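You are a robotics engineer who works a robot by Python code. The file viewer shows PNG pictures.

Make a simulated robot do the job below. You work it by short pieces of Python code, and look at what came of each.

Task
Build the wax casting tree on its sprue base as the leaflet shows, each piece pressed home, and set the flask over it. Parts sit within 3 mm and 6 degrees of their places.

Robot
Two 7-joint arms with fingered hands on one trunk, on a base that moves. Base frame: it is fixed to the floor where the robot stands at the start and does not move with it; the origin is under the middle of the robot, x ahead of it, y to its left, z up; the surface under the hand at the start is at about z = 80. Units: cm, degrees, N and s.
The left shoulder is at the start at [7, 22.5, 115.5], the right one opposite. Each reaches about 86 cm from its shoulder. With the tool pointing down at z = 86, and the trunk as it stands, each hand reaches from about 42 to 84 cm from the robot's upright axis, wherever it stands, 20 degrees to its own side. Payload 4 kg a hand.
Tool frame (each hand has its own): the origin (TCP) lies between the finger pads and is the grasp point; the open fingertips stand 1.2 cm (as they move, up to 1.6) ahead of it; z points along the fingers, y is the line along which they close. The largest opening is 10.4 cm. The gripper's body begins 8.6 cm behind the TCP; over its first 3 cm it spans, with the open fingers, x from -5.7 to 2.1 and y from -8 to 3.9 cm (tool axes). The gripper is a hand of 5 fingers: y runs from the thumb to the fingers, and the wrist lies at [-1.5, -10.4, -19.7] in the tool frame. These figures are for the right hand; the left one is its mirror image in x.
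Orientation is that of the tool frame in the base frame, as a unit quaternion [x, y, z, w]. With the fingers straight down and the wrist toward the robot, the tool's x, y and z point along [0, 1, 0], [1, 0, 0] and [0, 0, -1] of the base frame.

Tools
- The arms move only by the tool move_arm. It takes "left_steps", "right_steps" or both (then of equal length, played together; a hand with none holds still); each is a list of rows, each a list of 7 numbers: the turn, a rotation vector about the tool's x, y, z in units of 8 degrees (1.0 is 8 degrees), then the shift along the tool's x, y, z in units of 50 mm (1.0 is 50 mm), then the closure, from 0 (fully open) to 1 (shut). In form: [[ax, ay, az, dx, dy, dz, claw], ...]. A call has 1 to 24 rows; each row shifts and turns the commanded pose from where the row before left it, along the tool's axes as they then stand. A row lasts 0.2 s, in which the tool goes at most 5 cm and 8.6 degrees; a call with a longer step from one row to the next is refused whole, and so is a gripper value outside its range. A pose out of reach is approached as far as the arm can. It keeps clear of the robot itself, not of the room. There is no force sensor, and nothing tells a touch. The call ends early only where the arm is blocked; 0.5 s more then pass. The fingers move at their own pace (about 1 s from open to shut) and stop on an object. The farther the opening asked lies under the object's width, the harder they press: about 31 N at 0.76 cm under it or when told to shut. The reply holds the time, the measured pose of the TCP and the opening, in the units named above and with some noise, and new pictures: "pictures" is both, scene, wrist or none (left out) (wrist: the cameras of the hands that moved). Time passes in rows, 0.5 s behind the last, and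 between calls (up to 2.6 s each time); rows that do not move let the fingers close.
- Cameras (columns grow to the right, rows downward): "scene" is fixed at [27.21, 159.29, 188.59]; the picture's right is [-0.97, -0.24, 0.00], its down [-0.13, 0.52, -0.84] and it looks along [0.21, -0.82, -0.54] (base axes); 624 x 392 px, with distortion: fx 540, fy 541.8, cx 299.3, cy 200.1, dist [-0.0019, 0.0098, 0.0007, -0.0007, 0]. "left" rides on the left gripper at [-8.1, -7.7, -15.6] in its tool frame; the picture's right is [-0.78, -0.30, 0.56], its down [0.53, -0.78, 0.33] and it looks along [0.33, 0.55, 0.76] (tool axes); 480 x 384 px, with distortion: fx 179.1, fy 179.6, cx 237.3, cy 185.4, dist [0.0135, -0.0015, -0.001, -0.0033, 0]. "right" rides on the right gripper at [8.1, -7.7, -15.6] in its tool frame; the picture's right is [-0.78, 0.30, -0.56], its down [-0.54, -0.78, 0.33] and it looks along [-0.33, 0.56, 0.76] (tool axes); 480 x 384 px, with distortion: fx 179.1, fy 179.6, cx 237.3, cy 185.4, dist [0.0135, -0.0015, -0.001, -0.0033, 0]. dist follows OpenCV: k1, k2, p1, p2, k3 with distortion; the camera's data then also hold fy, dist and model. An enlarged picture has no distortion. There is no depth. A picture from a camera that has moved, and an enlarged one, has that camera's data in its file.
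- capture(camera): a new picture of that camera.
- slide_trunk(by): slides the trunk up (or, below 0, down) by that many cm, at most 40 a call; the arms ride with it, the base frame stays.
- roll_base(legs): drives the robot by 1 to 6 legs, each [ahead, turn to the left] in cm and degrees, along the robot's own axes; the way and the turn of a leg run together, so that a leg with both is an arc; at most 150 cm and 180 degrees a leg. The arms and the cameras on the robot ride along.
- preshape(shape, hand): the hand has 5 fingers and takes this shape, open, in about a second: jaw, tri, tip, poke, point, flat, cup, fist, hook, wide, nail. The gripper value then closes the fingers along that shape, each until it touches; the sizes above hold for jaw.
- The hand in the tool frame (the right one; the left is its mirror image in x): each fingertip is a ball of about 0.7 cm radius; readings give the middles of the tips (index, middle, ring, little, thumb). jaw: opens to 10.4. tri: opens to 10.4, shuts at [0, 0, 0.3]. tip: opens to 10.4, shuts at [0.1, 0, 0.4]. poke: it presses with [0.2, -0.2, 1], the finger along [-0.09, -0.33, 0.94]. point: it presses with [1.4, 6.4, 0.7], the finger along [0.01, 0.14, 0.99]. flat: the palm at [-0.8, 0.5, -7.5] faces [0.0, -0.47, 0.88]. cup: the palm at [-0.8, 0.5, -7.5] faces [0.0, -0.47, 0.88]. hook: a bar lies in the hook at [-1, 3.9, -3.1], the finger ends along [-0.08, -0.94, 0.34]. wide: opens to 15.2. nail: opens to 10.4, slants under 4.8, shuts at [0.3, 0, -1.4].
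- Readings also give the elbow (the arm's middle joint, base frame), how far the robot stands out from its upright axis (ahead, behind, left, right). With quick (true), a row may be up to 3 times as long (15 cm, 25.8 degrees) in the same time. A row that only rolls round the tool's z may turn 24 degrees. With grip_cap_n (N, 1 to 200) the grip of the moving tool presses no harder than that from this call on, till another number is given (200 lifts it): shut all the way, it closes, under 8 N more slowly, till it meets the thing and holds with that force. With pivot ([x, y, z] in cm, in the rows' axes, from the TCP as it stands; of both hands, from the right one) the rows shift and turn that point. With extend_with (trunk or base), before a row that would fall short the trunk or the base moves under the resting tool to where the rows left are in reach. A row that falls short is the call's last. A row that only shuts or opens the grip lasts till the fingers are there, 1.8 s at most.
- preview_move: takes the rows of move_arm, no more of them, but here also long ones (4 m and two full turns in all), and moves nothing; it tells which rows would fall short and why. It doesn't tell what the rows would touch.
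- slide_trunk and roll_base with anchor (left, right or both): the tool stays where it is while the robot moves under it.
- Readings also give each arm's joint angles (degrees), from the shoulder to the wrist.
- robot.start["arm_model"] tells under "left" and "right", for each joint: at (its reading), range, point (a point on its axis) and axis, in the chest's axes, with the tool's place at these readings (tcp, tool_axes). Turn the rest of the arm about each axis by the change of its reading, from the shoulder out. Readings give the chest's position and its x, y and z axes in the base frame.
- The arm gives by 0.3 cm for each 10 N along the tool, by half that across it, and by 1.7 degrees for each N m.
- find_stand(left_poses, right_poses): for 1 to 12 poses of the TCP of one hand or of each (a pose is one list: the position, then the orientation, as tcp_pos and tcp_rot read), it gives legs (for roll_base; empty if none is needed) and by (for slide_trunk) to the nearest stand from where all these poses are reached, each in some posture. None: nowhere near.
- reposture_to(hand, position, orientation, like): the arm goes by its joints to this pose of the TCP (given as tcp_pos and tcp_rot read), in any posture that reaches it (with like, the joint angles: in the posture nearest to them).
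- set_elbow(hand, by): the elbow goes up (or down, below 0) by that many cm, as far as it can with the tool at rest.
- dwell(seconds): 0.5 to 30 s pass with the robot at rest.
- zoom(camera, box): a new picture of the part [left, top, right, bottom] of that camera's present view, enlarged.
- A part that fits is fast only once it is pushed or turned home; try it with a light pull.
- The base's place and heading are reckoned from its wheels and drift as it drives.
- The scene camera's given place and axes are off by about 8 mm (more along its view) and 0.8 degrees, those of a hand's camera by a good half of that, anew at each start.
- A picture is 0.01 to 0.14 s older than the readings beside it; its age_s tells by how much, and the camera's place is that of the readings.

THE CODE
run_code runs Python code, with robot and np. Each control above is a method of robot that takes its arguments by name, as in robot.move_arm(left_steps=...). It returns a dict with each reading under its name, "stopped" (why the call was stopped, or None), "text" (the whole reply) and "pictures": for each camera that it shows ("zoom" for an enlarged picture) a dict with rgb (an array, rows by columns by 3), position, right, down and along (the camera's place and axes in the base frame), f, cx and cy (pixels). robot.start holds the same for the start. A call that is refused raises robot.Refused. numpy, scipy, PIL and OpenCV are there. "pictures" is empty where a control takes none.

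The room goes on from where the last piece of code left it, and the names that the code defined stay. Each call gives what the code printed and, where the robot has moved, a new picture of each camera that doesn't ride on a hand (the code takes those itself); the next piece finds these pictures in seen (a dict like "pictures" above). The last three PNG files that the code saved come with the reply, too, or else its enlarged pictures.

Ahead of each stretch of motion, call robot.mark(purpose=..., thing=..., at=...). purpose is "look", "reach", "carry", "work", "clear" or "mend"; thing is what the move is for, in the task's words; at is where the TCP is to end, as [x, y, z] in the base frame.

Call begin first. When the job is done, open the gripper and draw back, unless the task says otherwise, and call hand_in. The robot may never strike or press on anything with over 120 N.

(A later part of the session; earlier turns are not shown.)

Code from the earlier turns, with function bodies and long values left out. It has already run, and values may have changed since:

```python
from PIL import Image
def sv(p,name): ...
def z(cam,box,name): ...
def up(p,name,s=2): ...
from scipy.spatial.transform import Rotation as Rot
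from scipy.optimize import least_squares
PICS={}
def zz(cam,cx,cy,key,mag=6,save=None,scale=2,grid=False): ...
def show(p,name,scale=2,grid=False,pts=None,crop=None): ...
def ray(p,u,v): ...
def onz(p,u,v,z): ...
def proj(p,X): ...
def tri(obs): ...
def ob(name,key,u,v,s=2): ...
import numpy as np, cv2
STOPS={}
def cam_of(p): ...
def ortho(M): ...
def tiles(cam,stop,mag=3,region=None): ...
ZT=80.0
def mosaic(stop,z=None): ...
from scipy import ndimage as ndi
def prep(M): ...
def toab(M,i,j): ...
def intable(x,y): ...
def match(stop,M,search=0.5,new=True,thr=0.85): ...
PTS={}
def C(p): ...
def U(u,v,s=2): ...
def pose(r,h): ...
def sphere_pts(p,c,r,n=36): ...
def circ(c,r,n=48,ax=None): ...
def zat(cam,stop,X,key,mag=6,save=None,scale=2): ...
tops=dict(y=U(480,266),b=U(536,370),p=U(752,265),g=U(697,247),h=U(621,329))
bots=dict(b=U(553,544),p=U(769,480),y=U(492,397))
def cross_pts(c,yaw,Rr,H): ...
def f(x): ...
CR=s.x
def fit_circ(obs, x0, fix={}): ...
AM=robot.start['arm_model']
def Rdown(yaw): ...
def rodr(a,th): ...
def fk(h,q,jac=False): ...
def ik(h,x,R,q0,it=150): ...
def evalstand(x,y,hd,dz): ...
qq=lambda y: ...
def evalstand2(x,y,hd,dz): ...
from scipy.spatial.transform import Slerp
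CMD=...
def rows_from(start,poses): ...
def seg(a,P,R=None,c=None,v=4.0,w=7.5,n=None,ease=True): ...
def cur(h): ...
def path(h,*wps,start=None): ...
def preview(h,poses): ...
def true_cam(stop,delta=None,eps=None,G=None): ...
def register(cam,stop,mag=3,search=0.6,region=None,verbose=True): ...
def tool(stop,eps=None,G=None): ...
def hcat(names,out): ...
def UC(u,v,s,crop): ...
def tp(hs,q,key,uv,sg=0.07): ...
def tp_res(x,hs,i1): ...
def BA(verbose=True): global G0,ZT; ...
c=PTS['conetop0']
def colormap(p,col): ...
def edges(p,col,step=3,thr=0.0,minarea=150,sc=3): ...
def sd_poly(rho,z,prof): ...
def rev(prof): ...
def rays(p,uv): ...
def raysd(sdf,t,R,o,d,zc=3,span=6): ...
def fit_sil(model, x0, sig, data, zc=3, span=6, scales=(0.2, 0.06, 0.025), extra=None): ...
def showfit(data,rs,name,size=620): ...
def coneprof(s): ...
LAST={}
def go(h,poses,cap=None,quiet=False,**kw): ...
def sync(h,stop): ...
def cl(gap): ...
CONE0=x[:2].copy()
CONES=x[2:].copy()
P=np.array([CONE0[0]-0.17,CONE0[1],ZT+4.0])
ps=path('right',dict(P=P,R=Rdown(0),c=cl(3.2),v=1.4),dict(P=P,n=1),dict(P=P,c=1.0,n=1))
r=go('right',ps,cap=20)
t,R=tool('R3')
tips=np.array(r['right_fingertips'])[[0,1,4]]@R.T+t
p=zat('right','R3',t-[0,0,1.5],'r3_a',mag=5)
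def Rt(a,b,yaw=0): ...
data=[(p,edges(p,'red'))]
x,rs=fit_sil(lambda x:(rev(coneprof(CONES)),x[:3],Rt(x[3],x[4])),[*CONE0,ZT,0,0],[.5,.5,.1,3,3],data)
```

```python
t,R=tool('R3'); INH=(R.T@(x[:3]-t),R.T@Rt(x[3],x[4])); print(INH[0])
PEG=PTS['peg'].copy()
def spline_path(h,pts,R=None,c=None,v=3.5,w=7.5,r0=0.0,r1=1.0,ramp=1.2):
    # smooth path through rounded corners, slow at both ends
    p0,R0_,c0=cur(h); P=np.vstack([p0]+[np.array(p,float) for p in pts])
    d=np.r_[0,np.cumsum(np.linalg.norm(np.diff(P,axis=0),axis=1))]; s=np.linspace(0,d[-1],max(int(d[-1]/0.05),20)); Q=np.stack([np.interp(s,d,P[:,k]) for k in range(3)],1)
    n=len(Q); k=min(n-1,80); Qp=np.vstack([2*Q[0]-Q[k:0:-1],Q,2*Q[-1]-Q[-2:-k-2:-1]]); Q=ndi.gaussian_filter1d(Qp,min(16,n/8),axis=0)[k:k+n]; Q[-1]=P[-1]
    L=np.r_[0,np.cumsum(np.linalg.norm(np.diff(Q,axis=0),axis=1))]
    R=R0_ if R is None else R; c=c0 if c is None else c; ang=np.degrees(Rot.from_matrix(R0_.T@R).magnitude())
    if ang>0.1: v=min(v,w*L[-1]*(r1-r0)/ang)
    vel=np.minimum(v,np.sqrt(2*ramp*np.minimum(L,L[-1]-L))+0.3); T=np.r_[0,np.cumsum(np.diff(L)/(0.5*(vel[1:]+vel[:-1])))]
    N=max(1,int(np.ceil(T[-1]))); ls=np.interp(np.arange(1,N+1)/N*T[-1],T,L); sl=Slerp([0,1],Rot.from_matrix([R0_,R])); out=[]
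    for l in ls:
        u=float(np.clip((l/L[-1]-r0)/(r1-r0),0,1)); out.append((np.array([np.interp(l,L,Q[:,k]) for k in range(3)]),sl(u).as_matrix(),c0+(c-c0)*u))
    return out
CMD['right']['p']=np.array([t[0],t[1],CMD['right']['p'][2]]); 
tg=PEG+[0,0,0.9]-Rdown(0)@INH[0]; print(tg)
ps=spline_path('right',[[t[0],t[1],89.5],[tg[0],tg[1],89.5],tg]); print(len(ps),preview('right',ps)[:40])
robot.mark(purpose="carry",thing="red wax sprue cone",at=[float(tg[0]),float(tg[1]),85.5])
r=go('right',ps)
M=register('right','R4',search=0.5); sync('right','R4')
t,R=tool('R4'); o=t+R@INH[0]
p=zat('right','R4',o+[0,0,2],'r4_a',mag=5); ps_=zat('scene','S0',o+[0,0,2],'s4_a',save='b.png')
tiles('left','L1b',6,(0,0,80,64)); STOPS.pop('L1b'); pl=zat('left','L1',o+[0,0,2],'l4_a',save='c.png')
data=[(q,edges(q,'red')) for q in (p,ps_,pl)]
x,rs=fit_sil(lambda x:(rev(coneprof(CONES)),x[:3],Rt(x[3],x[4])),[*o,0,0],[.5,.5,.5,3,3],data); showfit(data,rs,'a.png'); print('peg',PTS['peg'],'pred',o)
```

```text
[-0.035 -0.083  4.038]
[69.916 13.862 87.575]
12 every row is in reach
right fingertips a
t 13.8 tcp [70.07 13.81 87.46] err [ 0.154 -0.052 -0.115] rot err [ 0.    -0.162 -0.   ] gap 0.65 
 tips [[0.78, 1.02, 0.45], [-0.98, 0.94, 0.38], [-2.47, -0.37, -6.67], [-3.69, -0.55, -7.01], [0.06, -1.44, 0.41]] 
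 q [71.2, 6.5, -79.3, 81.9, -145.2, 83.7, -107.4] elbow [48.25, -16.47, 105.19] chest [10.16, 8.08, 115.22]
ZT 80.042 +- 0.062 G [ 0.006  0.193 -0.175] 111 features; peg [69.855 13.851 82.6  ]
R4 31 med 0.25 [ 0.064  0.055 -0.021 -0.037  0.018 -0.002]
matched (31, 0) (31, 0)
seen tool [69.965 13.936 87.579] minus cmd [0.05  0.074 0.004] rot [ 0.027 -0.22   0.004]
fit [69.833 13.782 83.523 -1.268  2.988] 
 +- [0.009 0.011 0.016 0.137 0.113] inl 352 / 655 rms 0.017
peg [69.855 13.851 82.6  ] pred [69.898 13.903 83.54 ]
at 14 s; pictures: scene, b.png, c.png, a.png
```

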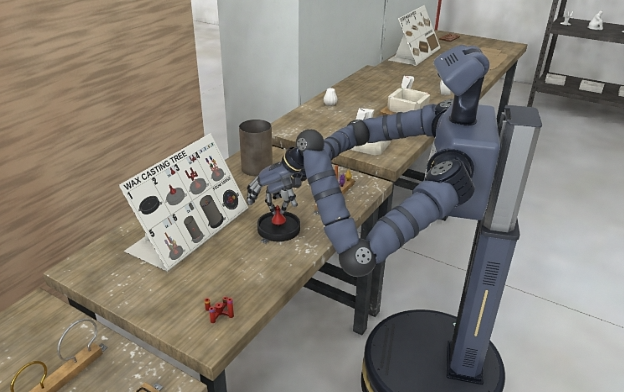

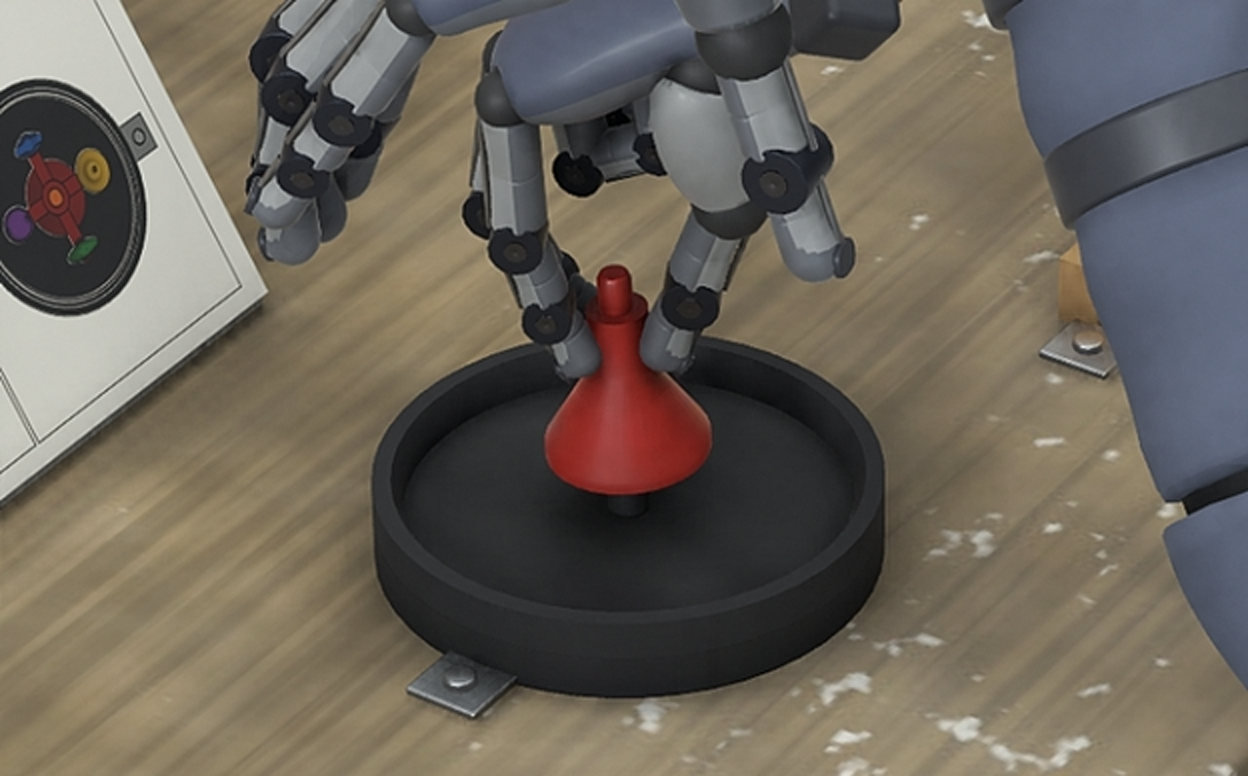

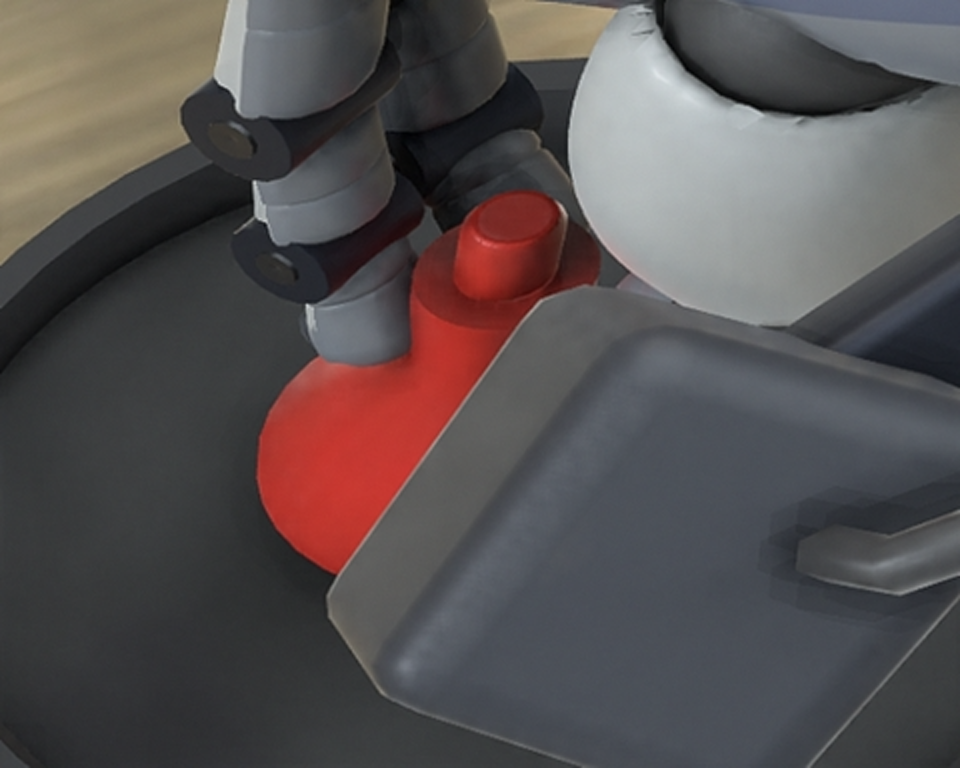

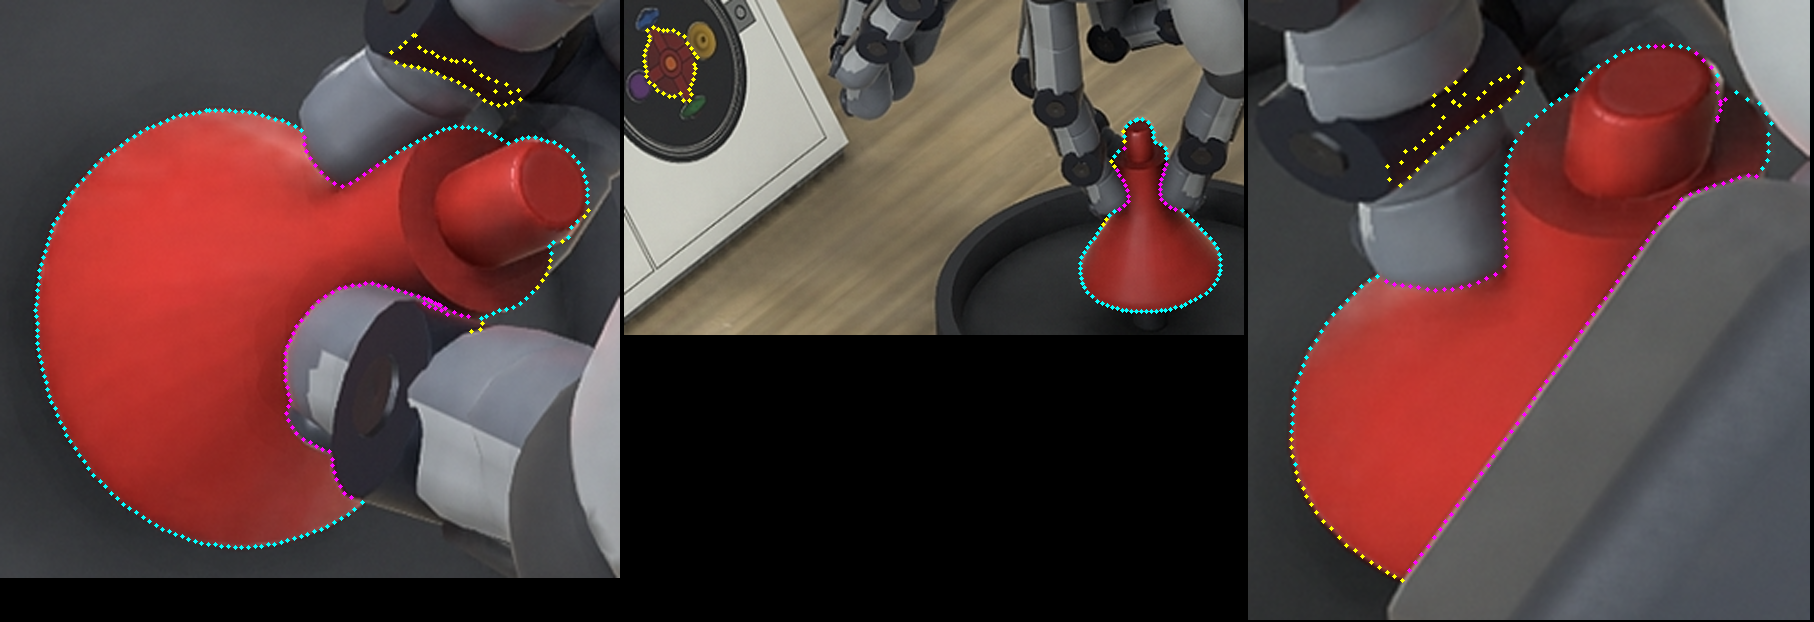

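```python
x,rs=fit_sil(lambda x:(rev(coneprof(CONES)),x[:3],Rt(x[3],x[4])),x,[.5,.5,.5,3,3],data[:2])
def hand_for(inh,o,Ro):
    R=Ro@inh[1].T; return np.array(o)-R@inh[0],R
t,R=tool('R4'); INH=(R.T@(x[:3]-t),R.T@Rt(x[3],x[4])); PEG=PTS['peg'].copy(); ZF=ZT+1.4
P1,R1=hand_for(INH,PEG+[0,0,0.3],np.eye(3)); P2,_=hand_for(INH,[PEG[0],PEG[1],ZF],np.eye(3))
ps=path('right',dict(P=P1,R=R1,n=2),dict(P=P1,n=1),dict(P=P2,v=0.4),dict(P=P2-[0,0,0.5],n=2),dict(P=P2-[0,0,0.5],n=1))
robot.mark(purpose="work",thing="red wax sprue cone",at=[float(v) for v in P2])
r=go('right',ps)
M=register('right','R5',search=0.6); t,R=tool('R5'); print('tool',t,'cmd',CMD['right']['p'])
o=t+R@INH[0]
p=zat('right','R5',o+[0,0,2],'r5_a',mag=5); ps_=zat('scene','S0',o+[0,0,2],'s5_a',save='b.png')
data=[(q,edges(q,'red')) for q in (p,ps_)]
x,rs=fit_sil(lambda x:(rev(coneprof(CONES)),x[:3],Rt(x[3],x[4])),[*o,0,0],[.5,.5,.5,3,3],data); showfit(data,rs,'a.png'); print('peg',PTS['peg'],'pred',o,'floor',ZT+1.4)
```

```text
fit [69.832 13.777 83.513 -1.034  3.121] 
 +- [0.009 0.011 0.017 0.152 0.132] inl 263 / 441 rms 0.012
t 15.9 tcp [69.82 13.82 85.47] err [ 0.054 -0.117  0.458] rot err [0.155 0.019 0.002] gap 0.7 
 tips [[0.81, 0.94, 0.43], [-0.98, 0.94, 0.38], [-2.47, -0.37, -6.67], [-3.69, -0.55, -7.01], [0.06, -1.44, 0.41]] 
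 q [70.7, 8.1, -84.7, 83.7, -148.1, 79.1, -101.7] elbow [48.24, -17.41, 104.99] chest [10.11, 8.07, 115.59]
ZT 80.042 +- 0.059 G [ 0.001  0.189 -0.169] 111 features; peg [69.847 13.853 82.6  ]
R5 26 med 0.38 [ 0.007 -0.011  0.04   0.019  0.018  0.011]
matched (26, 0) (26, 0)
tool [69.78  13.925 85.476] cmd [69.766 13.937 85.012]
fit [69.837 13.828 81.454  0.074  0.095] 
 +- [0.009 0.011 0.016 0.145 0.127] inl 262 / 445 rms 0.011
peg [69.847 13.853 82.6  ] pred [69.868 13.852 81.406] floor 81.44199987901085
at 16 s; pictures: scene, b.png, a.png
```

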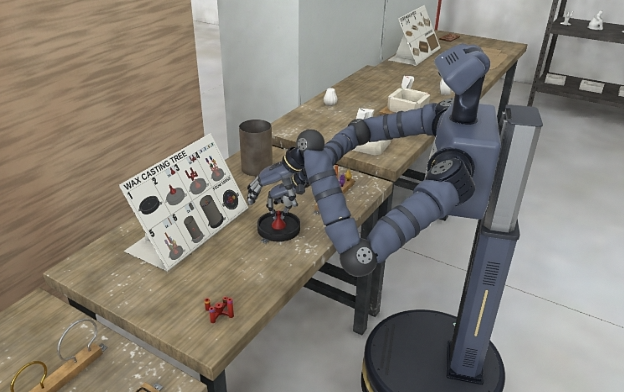

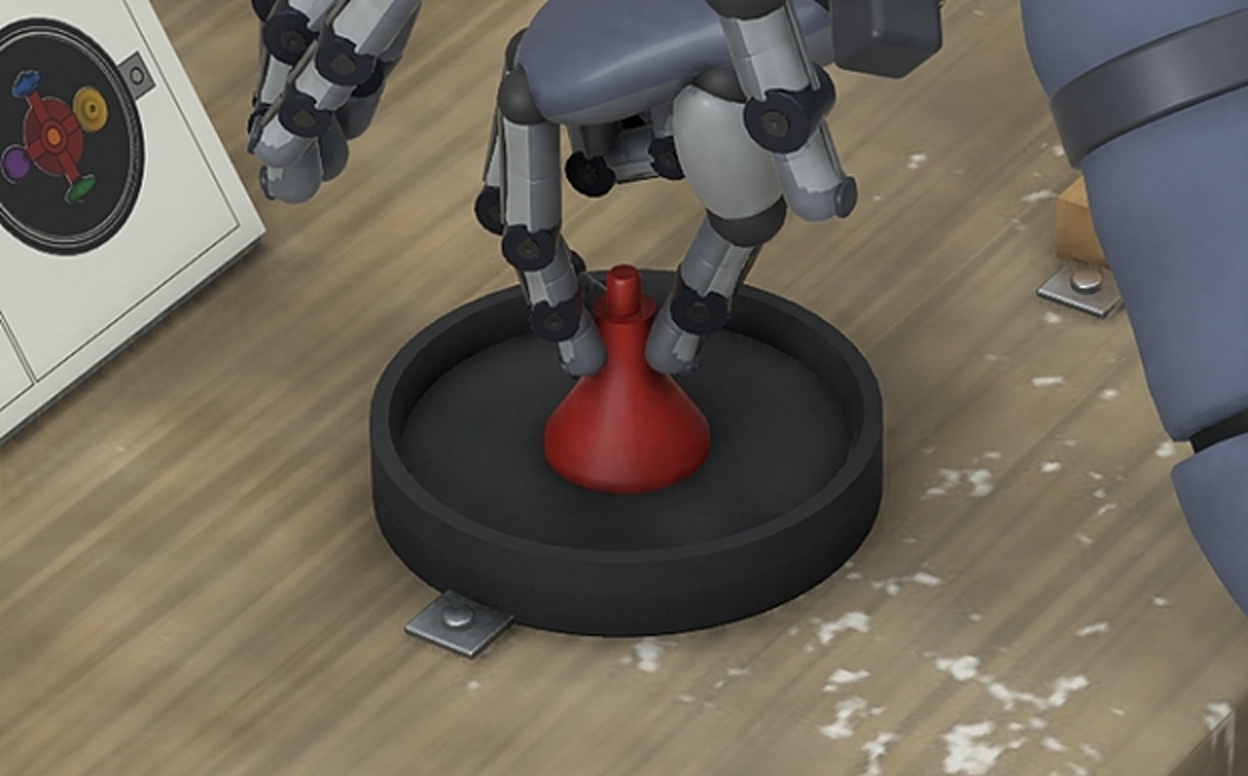

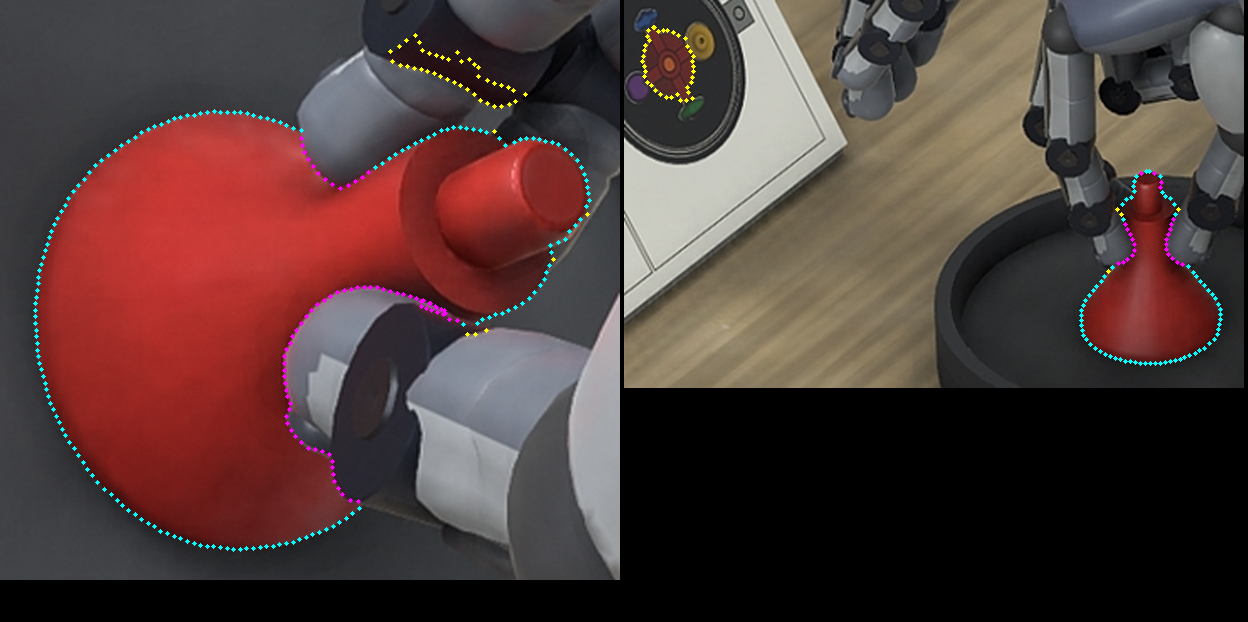

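```python
zc0=x[2]; Pn=CMD['right']['p']+[0,0,0.5]
r=go('right',path('right',dict(P=Pn+[0,0,0.14],n=2)))
M=register('right','R6',search=0.6,verbose=False); t,R=tool('R6'); print('tool',t,'cmd',CMD['right']['p'])
p=zat('right','R6',o+[0,0,2],'r6_a',mag=5); ps_=zat('scene','S0',o+[0,0,2],'s6_a')
data=[(q,edges(q,'red')) for q in (p,ps_)]
x,rs=fit_sil(lambda x:(rev(coneprof(CONES)),x[:3],Rt(x[3],x[4])),[*o,0,0],[.5,.5,.5,3,3],data); print('rise',x[2]-zc0,'peg',PTS['peg'])
```

```text
t 16.6 tcp [69.82 13.82 85.52] err [ 0.054 -0.117 -0.132] rot err [0.074 0.424 0.003] gap 0.7 
 tips [[0.81, 0.94, 0.43], [-0.98, 0.94, 0.38], [-2.47, -0.37, -6.67], [-3.69, -0.55, -7.01], [0.06, -1.44, 0.41]] 
 q [71.0, 8.1, -84.6, 83.9, -147.7, 79.4, -101.9] elbow [48.28, -17.48, 105.02] chest [10.24, 8.15, 115.58]
matched (26, 0) (26, 0)
tool [69.791 13.912 85.524] cmd [69.766 13.937 85.652]
fit [69.845 13.823 81.466  0.1    0.104] 
 +- [0.009 0.011 0.017 0.143 0.131] inl 262 / 441 rms 0.012
rise 0.01189118018223212 peg [69.853 13.849 82.611]
at 17 s; pictures: scene, 179_zoom.png, 180_zoom.png, 181_zoom.png
```

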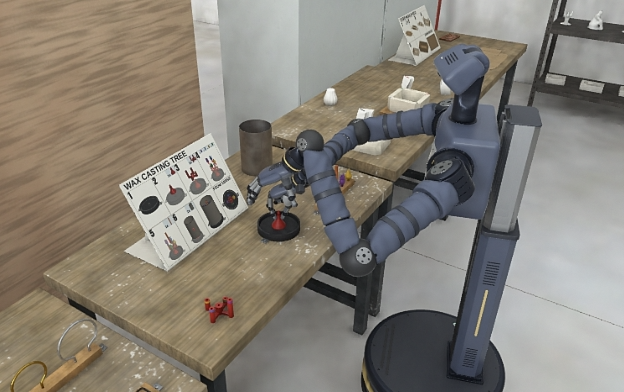

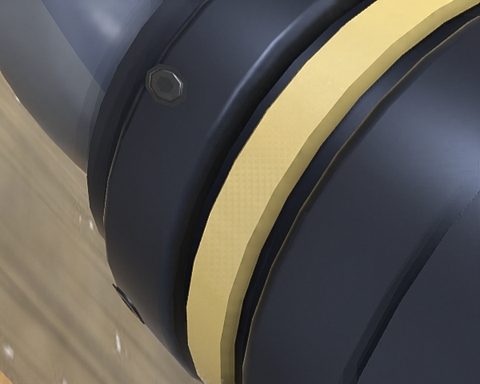

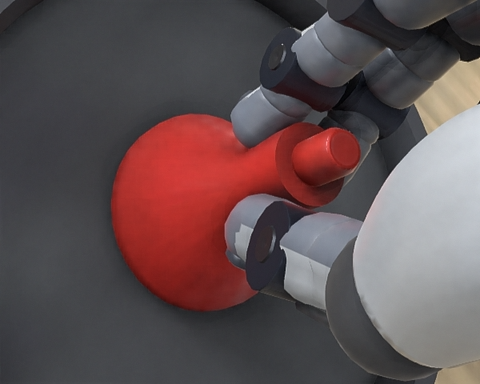

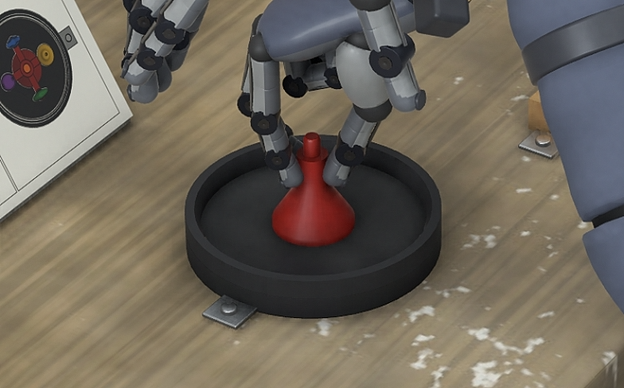

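```python
CONE1=x[:3].copy()
def onx(p,stop,uv,xt):
    t,R=tool(stop); o,d=ray(p,*uv); o=(o-t)@R; d=d@R; return o+d*(xt-o[0])/d[0]
p=C('s4_a')
for n,uv,xt in [('idx DIP',(545,323),1.6),('idx PIP',(514,251),1.7),('idx MCP',(497,100),1.2),('mid PIP',(482,212),-0.1),('ring PIP',(578,174),-1.8),('ring DIP',(655,153),-1.8),('th IP',(689,308),0.8),('th MCP',(728,208),0),('th tip',(668,347),0),('idx tip',(577,355),0.85)]: print(n,onx(p,'R4',U(*uv),xt))
p=C('s1_rhand'); print()
for n,uv,xt in [('idx DIP',(408,482),1.6),('idx PIP',(433,405),1.7),('mid PIP',(390,360),-0.1),('ring PIP',(522,368),-1.8),('ring DIP',(610,382),-1.8),('th IP',(770,486),0.8),('th MCP',(737,372),0)]: print(n,onx(p,'R1',U(*uv),xt))
p=C('s_cross')
def fcross(x):
    H=dict(zip('ybpgh',x[4:9])); d=cross_pts([x[0],x[1],ZT],x[2],x[3],H); r=[]
    for k in tops: r+=list(proj(p,d[k])[0]-tops[k])
    for k in bots:
        q=proj(p,circ([d[k][0],d[k][1],ZT],0.75,200)); r.append(q[:,1].max()-bots[k][1])
    return r
CR=least_squares(fcross,CR).x; print(CR)
for h,n,pp,y in [('left','cross',[CR[0],CR[1],82.3],37.3),('left','to',[69.85,13.85,88.5],-63.7)]:
    print(n,np.round(ik(h,np.array(pp)-[10.15,8,115.5],Rdown(y),AM[h]['at'])[0]))
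pp=zat('right','R6',[69,17,99],'tmp',mag=2,save='a.png')
```

```text
idx DIP [ 1.6    1.746 -0.984]
idx PIP [ 1.7    2.573 -3.332]
idx MCP [ 1.2    3.107 -7.915]
mid PIP [-0.1    4.042 -3.282]
ring PIP [-1.8    1.694 -3.881]
ring DIP [-1.8   -0.58  -4.937]
th IP [ 0.8   -2.245 -1.631]
th MCP [ 0.    -3.18  -4.619]
th tip [ 0.    -1.4    0.346]
idx tip [0.85  1.046 0.473]

idx DIP [ 1.6    5.428 -1.175]
idx PIP [ 1.7    4.6   -3.694]
mid PIP [-0.1    6.412 -4.203]
ring PIP [-1.8    2.869 -3.661]
ring DIP [-1.8    0.191 -3.499]
th IP [ 0.8   -5.279 -1.869]
th MCP [ 0.    -4.066 -4.937]
[75.331 56.963 82.091  3.703  3.496  4.767  6.079  2.193  2.782]
cross [ 44.  44. -31.  69.  27. -70.  45.]
to [ 60.  27. -55.  84.  72. -70. -20.]
at 17 s; pictures: a.png
```

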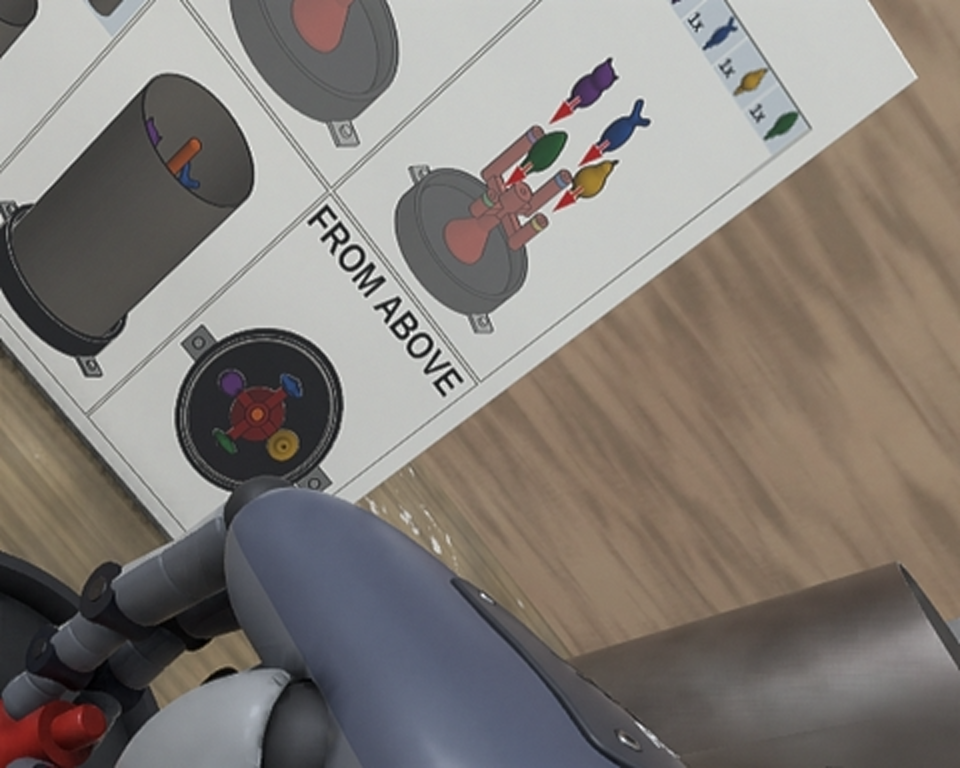

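```python
def go2(pl,pr,capl=None):
    n=max(len(pl),len(pr)); pl=pl+[pl[-1]]*(n-len(pl)); pr=pr+[pr[-1]]*(n-len(pr))
    rl,rr=rows_from(CMD['left'],pl),rows_from(CMD['right'],pr)
    print(robot.preview_move(left_steps=rl[:24],right_steps=rr[:24])['text'][:60])
    for i in range(0,n,24):
        r=robot.move_arm(left_steps=rl[i:i+24],right_steps=rr[i:i+24])
        if r['stopped']: print('STOPPED',r['stopped'],r['text'][:400]); break
    for h,ps in(('left',pl),('right',pr)):
        CMD[h]=dict(p=ps[-1][0].copy(),R=ps[-1][1].copy(),c=ps[-1][2]); LAST[h]=r; t,R=pose(r,h)
        print(h,'tcp',t,'err',t-CMD[h]['p'],'rot err',np.degrees(Rot.from_matrix(R@CMD[h]['R'].T).as_rotvec()),'gap',r[h+'_finger_gap'],r[h+'_fingertips'],r[h+'_joint angles'],r[h+'_elbow'])
    return r
def spl(h,start,*a,**k):
    old=CMD[h]; CMD[h]=dict(p=start[0],R=start[1],c=start[2])
    try: return spline_path(h,*a,**k)
    finally: CMD[h]=old
sr=C('s_rack'); zr=np.mean([PTS[k][2] for k in('rNL','rFL','rNR')])
RACK={n:onz(sr,*U(*uv),zr) for n,uv in dict(fish=(503,571),leaf=(585,498),cat=(740,360),pear=(814,295)).items()}; print(RACK)
d=PTS['bscrewL']-PTS['bscrewR']; PSI=-np.degrees(np.arctan2(d[0],d[1])); d=PTS['rNL']-PTS['rNR']; print(PSI,-np.degrees(np.arctan2(d[0],d[1])))
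robot.mark(purpose="clear",thing="red wax sprue cone",at=[69.8,13.9,90.0])
Pn=CMD['right']['p']-[0,0,0.14]
r=go('right',path('right',dict(P=Pn,c=cl(3.3),n=1),dict(P=Pn,n=1)),quiet=True); print(r['right_finger_gap'])
robot.mark(purpose="reach",thing="red wax cross with four posts",at=[float(CR[0]),float(CR[1]),82.4])
robot.preshape(shape='tri',hand='left')
pr=spline_path('right',[Pn+[0,0,6],[62,3,96.5],[RACK['leaf'][0],RACK['leaf'][1],96.5]],R=Rdown(PSI),c=cl(3.0),r0=0.2)
YC=CR[2]-45
pl=spline_path('left',[[CR[0]-1,CR[1]-2,93],[CR[0],CR[1],90],[CR[0],CR[1],87.8]],R=Rdown(YC),c=cl(3.0),r1=0.85)
r=go2(pl,pr)
M=register('left','L2',search=0.6); sync('left','L2'); M=register('right','R7',search=0.6); sync('right','R7')
p=zat('left','L2',[CR[0],CR[1],ZT+3],'l2_a',mag=3.2,save='a.png'); p=zat('scene','S0',[CR[0],CR[1],ZT+4],'s7_a',save='b.png')
up(robot.capture(camera='right')['pictures']['right'],'c.png')
```

```text
{'fish': array([57.972, -2.401, 82.193]), 'leaf': array([56.333, -7.139, 82.193]), 'cat': array([ 53.068, -16.579,  82.193]), 'pear': array([ 51.417, -21.27 ,  82.193])}
-19.045232502299164 -19.031019715290903
2.0
every row is in reach
left fingertips at the last pose, as n
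left tcp [75.21 56.95 87.96] err [-0.121 -0.013  0.16 ] rot err [-0.051 -0.103  0.189] gap 2.93 [[-0.88, 2.12, 0.4], [0.92, 2.17, 0.35], [2.51, -0.68, -5.61], [3.68, -0.77, -6.17], [-0.1, -2.15, 0.31]] [48.2, 48.3, -31.5, 73.7, 31.0, -76.9, 44.9] [35.47, 54.26, 101.39]
right tcp [56.46 -7.27 96.55] err [ 0.127 -0.131  0.05 ] rot err [ 0.346  0.106 -0.079] gap 2.9 [[0.85, 2.21, 0.43], [-0.91, 2.24, 0.41], [-2.52, -0.69, -5.5], [-3.65, -0.77, -6.16], [0.03, -2.29, 0.3]] [86.3, 43.6, -83.6, 130.3, -126.0, 102.5, -80.4] [41.86, -35.86, 113.81]
ZT 80.059 +- 0.053 G [ 0.016  0.177 -0.167] 118 features; peg [69.855 13.841 82.614]
L2 12 med 0.28 [-0.022  0.006  0.01   0.031  0.003 -0.001]
matched (11, 0) (12, 0)
seen tool [75.292 57.032 87.9  ] minus cmd [-0.039  0.068  0.1  ] rot [ 0.065 -0.198  0.061]
ZT 80.058 +- 0.053 G [ 0.021  0.166 -0.165] 135 features; peg [69.858 13.838 82.613]
R7 68 med 0.35 [ 0.023  0.004 -0.068 -0.    -0.03   0.012]
matched (68, 0) (68, 6)
seen tool [56.35  -7.131 96.669] minus cmd [0.017 0.008 0.169] rot [ 0.296  0.026 -0.031]
at 21 s; pictures: scene, a.png, b.png, c.png
```

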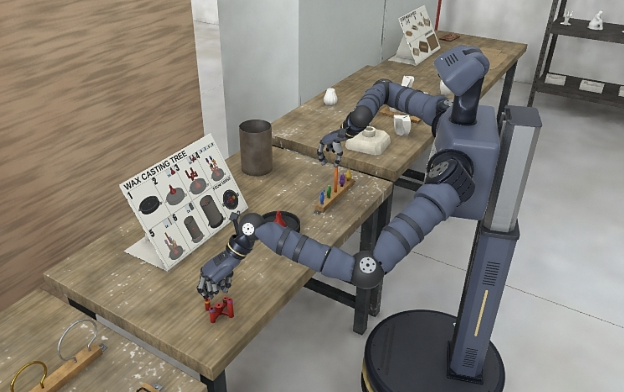

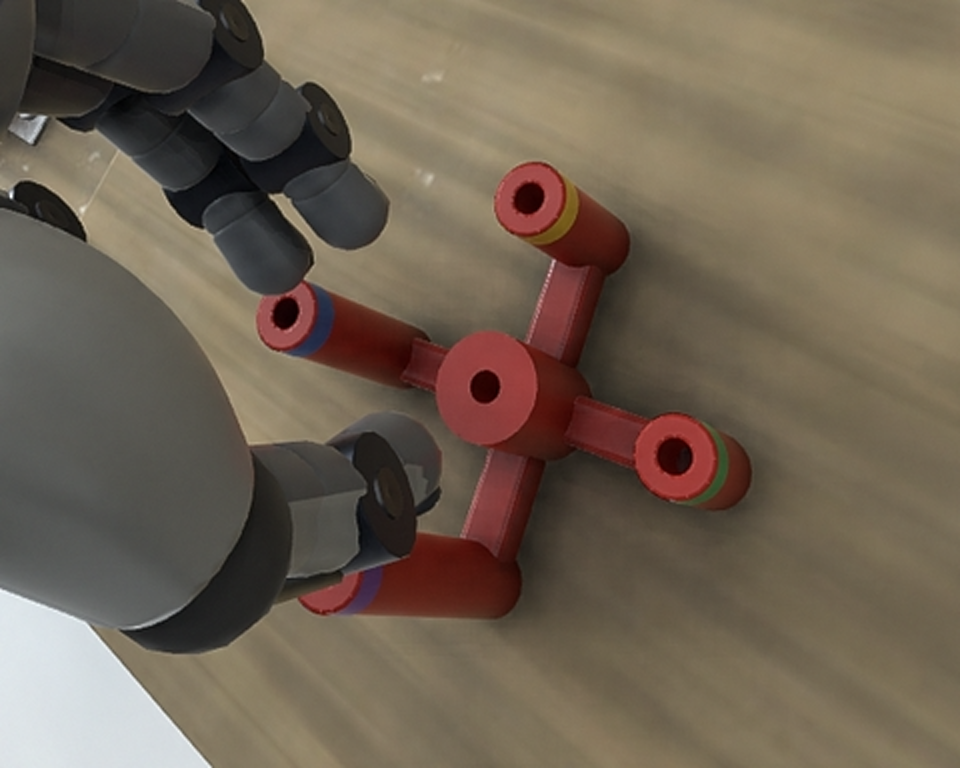

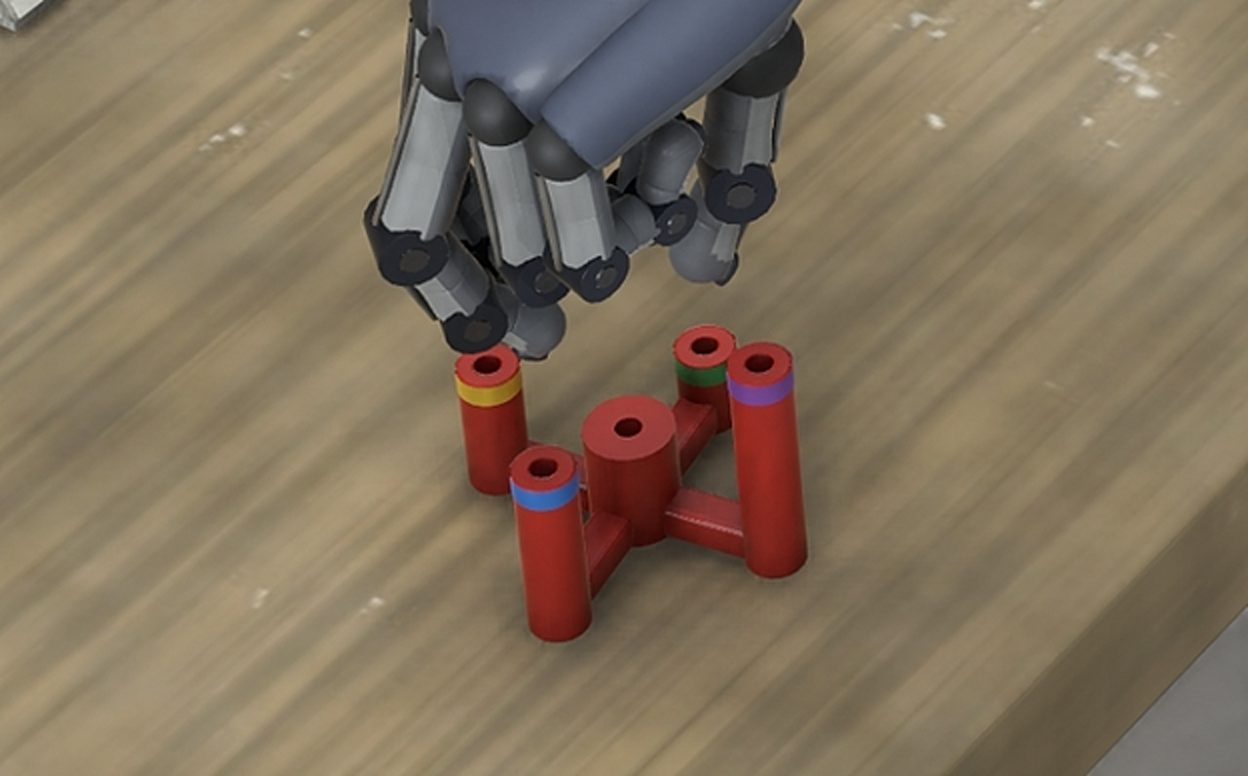

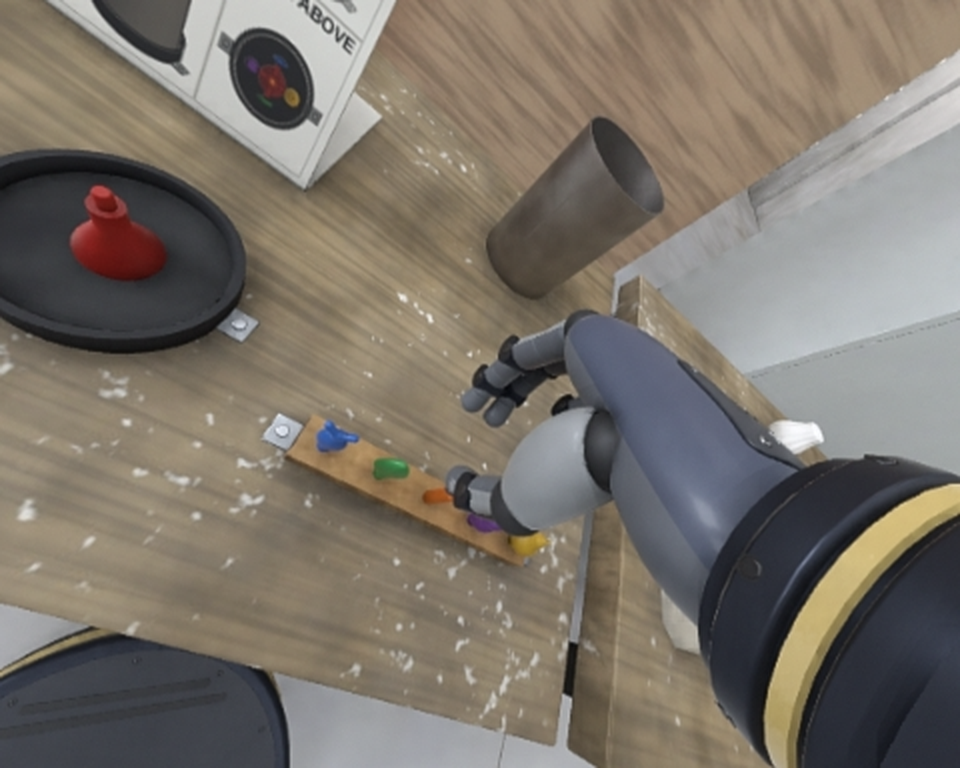

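```python
def hole(p,X,rs=0.5,uv=None):
    # centre of the dark hole near predicted X
    uv=proj(p,X)[0] if uv is None else np.array(uv,float); f=np.asarray(p['rgb'])[...,0].astype(np.float32); f=cv2.GaussianBlur(f,(0,0),0.6)
    for it in range(3):
        ring=proj(p,circ(X,rs,40)); ring=ring-ring.mean(0)+uv; m=np.zeros(f.shape,np.uint8); cv2.fillPoly(m,[np.round(ring*16).astype(np.int32)],1,shift=4); m=m>0
        if m.sum()<10: return None
        hi=np.percentile(f[m],80); lo=np.percentile(f[m],8); w=np.clip((hi-0.3*(hi-lo)-f)/(0.4*(hi-lo)+1e-6),0,1)*m
        yy,xx=np.indices(f.shape); uv=np.array([(w*xx).sum(),(w*yy).sum()])/w.sum()
    return uv
def cross_local(s): 
    d=cross_pts([0,0,0],0,s[0],dict(zip('ybpgh',s[1:6]))); return d
def fit_cross(obs,x0,shape,freeshape=False,flat=False):
    def f(x):
        d=cross_local(x[6:]); R=Rt(x[3],x[4],x[5]); r=[]
        for p,hs in obs:
            for k,uv in hs.items():
                o,dd=ray(p,*uv); X=x[:3]+R@d[k]; r+=list(np.cross(X-o,dd)/0.015)
        r+=list((x[6:]-shape)/(0.3 if freeshape else 0.001))
        if flat: r+=[(x[2]-ZT)/0.002,x[3]/0.01,x[4]/0.01]
        return r
    s=least_squares(f,np.r_[x0,shape]); sd=np.sqrt(np.diag(np.linalg.inv(s.jac.T@s.jac))); print('cross',s.x,'\n +-',sd[:6],'max res',round(abs(s.fun).max()*0.015,3)); return s.x[:6],s.x[6:]
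def holes(p,x,shape,keys):
    d=cross_local(shape); R=Rt(*x[3:6]); return {k:hole(p,x[:3]+R@d[k]) for k in keys}
xc=np.array([CR[0],CR[1],ZT,0,0,CR[2]]); CS=CR[3:9].copy()
obs=[(C('l2_a'),holes(C('l2_a'),xc,CS,'ybgh')),(C('s7_a'),holes(C('s7_a'),xc,CS,'ybpgh'))]
print({k:np.round(v*2+.5) for k,v in obs[0][1].items()},{k:np.round(v*2+.5) for k,v in obs[1][1].items()})
xc,CS=fit_cross(obs,xc,CS,True,True)
p=C('l2_a'); d=cross_pts(xc[:3],xc[5],CS[0],dict(zip('ybpgh',CS[1:]))); pts=[]
for k in d:
    rr=1.1 if k=='h' else 0.75
    pts+= [proj(p,circ(d[k],rr,24)),proj(p,circ(d[k],0.3,12)),proj(p,circ([d[k][0],d[k][1],ZT],rr,24))]
t,R=tool('L2'); tips=np.array(r['left_fingertips'])[[0,1,4]]@R.T+t
show(p,'a.png',3,pts=np.vstack(pts+[sphere_pts(p,c,0.68) for c in tips]),crop=(80,60,400,330))
```

```text
{'y': array([528., 198.]), 'b': array([285., 310.]), 'g': array([674., 456.]), 'h': array([485., 386.])} {'y': array([486., 364.]), 'b': array([542., 468.]), 'p': array([759., 363.]), 'g': array([704., 346.]), 'h': array([628., 427.])}
cross [75.344 56.967 80.058 -0.     0.    81.839  3.708  3.513  4.806  6.102  2.192  2.789] 
 +- [0.006 0.007 0.002 0.01  0.01  0.105] max res 0.032
at 21 s; pictures: a.png
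```

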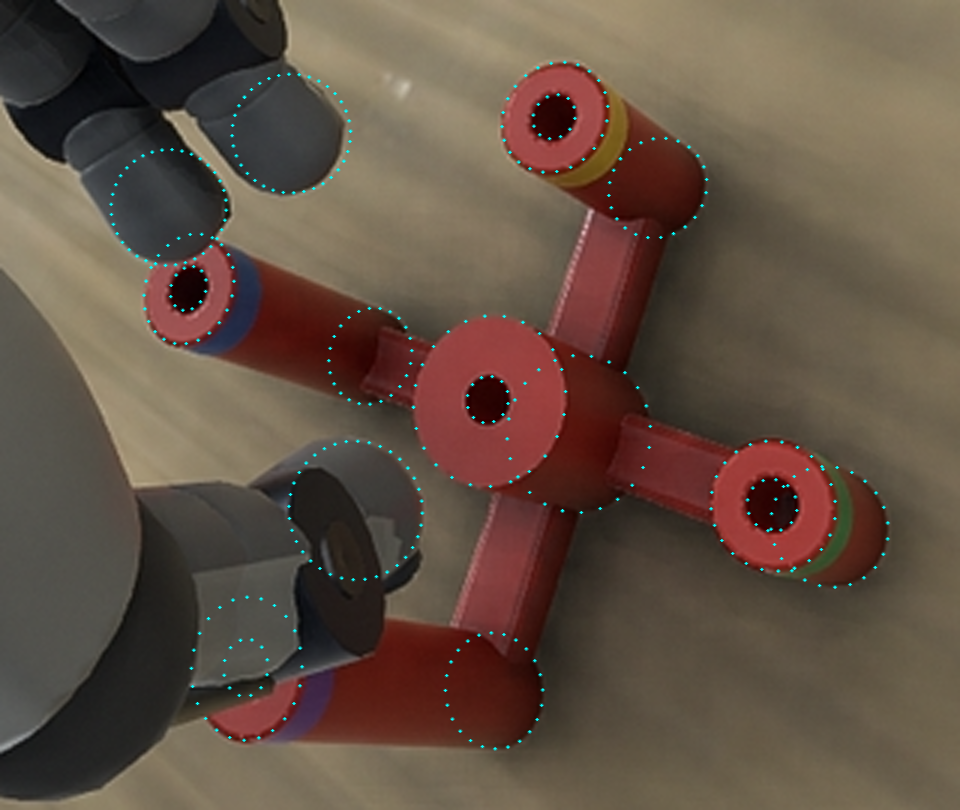

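```python
YC=xc[5]-45; Rg=Rdown(YC); P=np.array([xc[0],xc[1],ZT+2.38])-Rg@[0.04,0,0]
ps=path('left',dict(P=P+[0,0,4.2],R=Rg,n=1),dict(P=P,v=1.2),dict(P=P,n=1),dict(P=P,c=1.0,n=1))
r=go('left',ps,cap=20)
M=register('left','L3',search=0.5); t,R=tool('L3'); print(t)
p=zat('left','L3',xc[:3]+[0,0,3],'l3_a',mag=2.8,save='a.png'); q=zat('scene','S0',xc[:3]+[0,0,4],'s8_a',save='b.png')
```

```text
t 23.7 tcp [75.32 56.85 82.28] err [-0.048 -0.085 -0.158] rot err [-0.154  0.205 -0.071] gap 1.42 
 tips [[-0.9, 1.29, 0.42], [0.93, 1.44, 0.45], [2.57, -0.73, -5.5], [3.54, -0.77, -6.21], [0.03, -1.67, 0.35]] 
 q [44.3, 46.1, -32.1, 69.4, 29.0, -70.3, 45.5] elbow [35.61, 53.19, 99.6] chest [10.16, 8.1, 115.31]
ZT 80.057 +- 0.05 G [ 0.024  0.152 -0.161] 135 features; peg [69.861 13.824 82.611]
L3 9 med 0.2 [-0.069 -0.009  0.041  0.072 -0.043  0.036]
matched (9, 0) (9, 0)
[75.402 56.875 82.352]
at 24 s; pictures: scene, a.png, b.png
```

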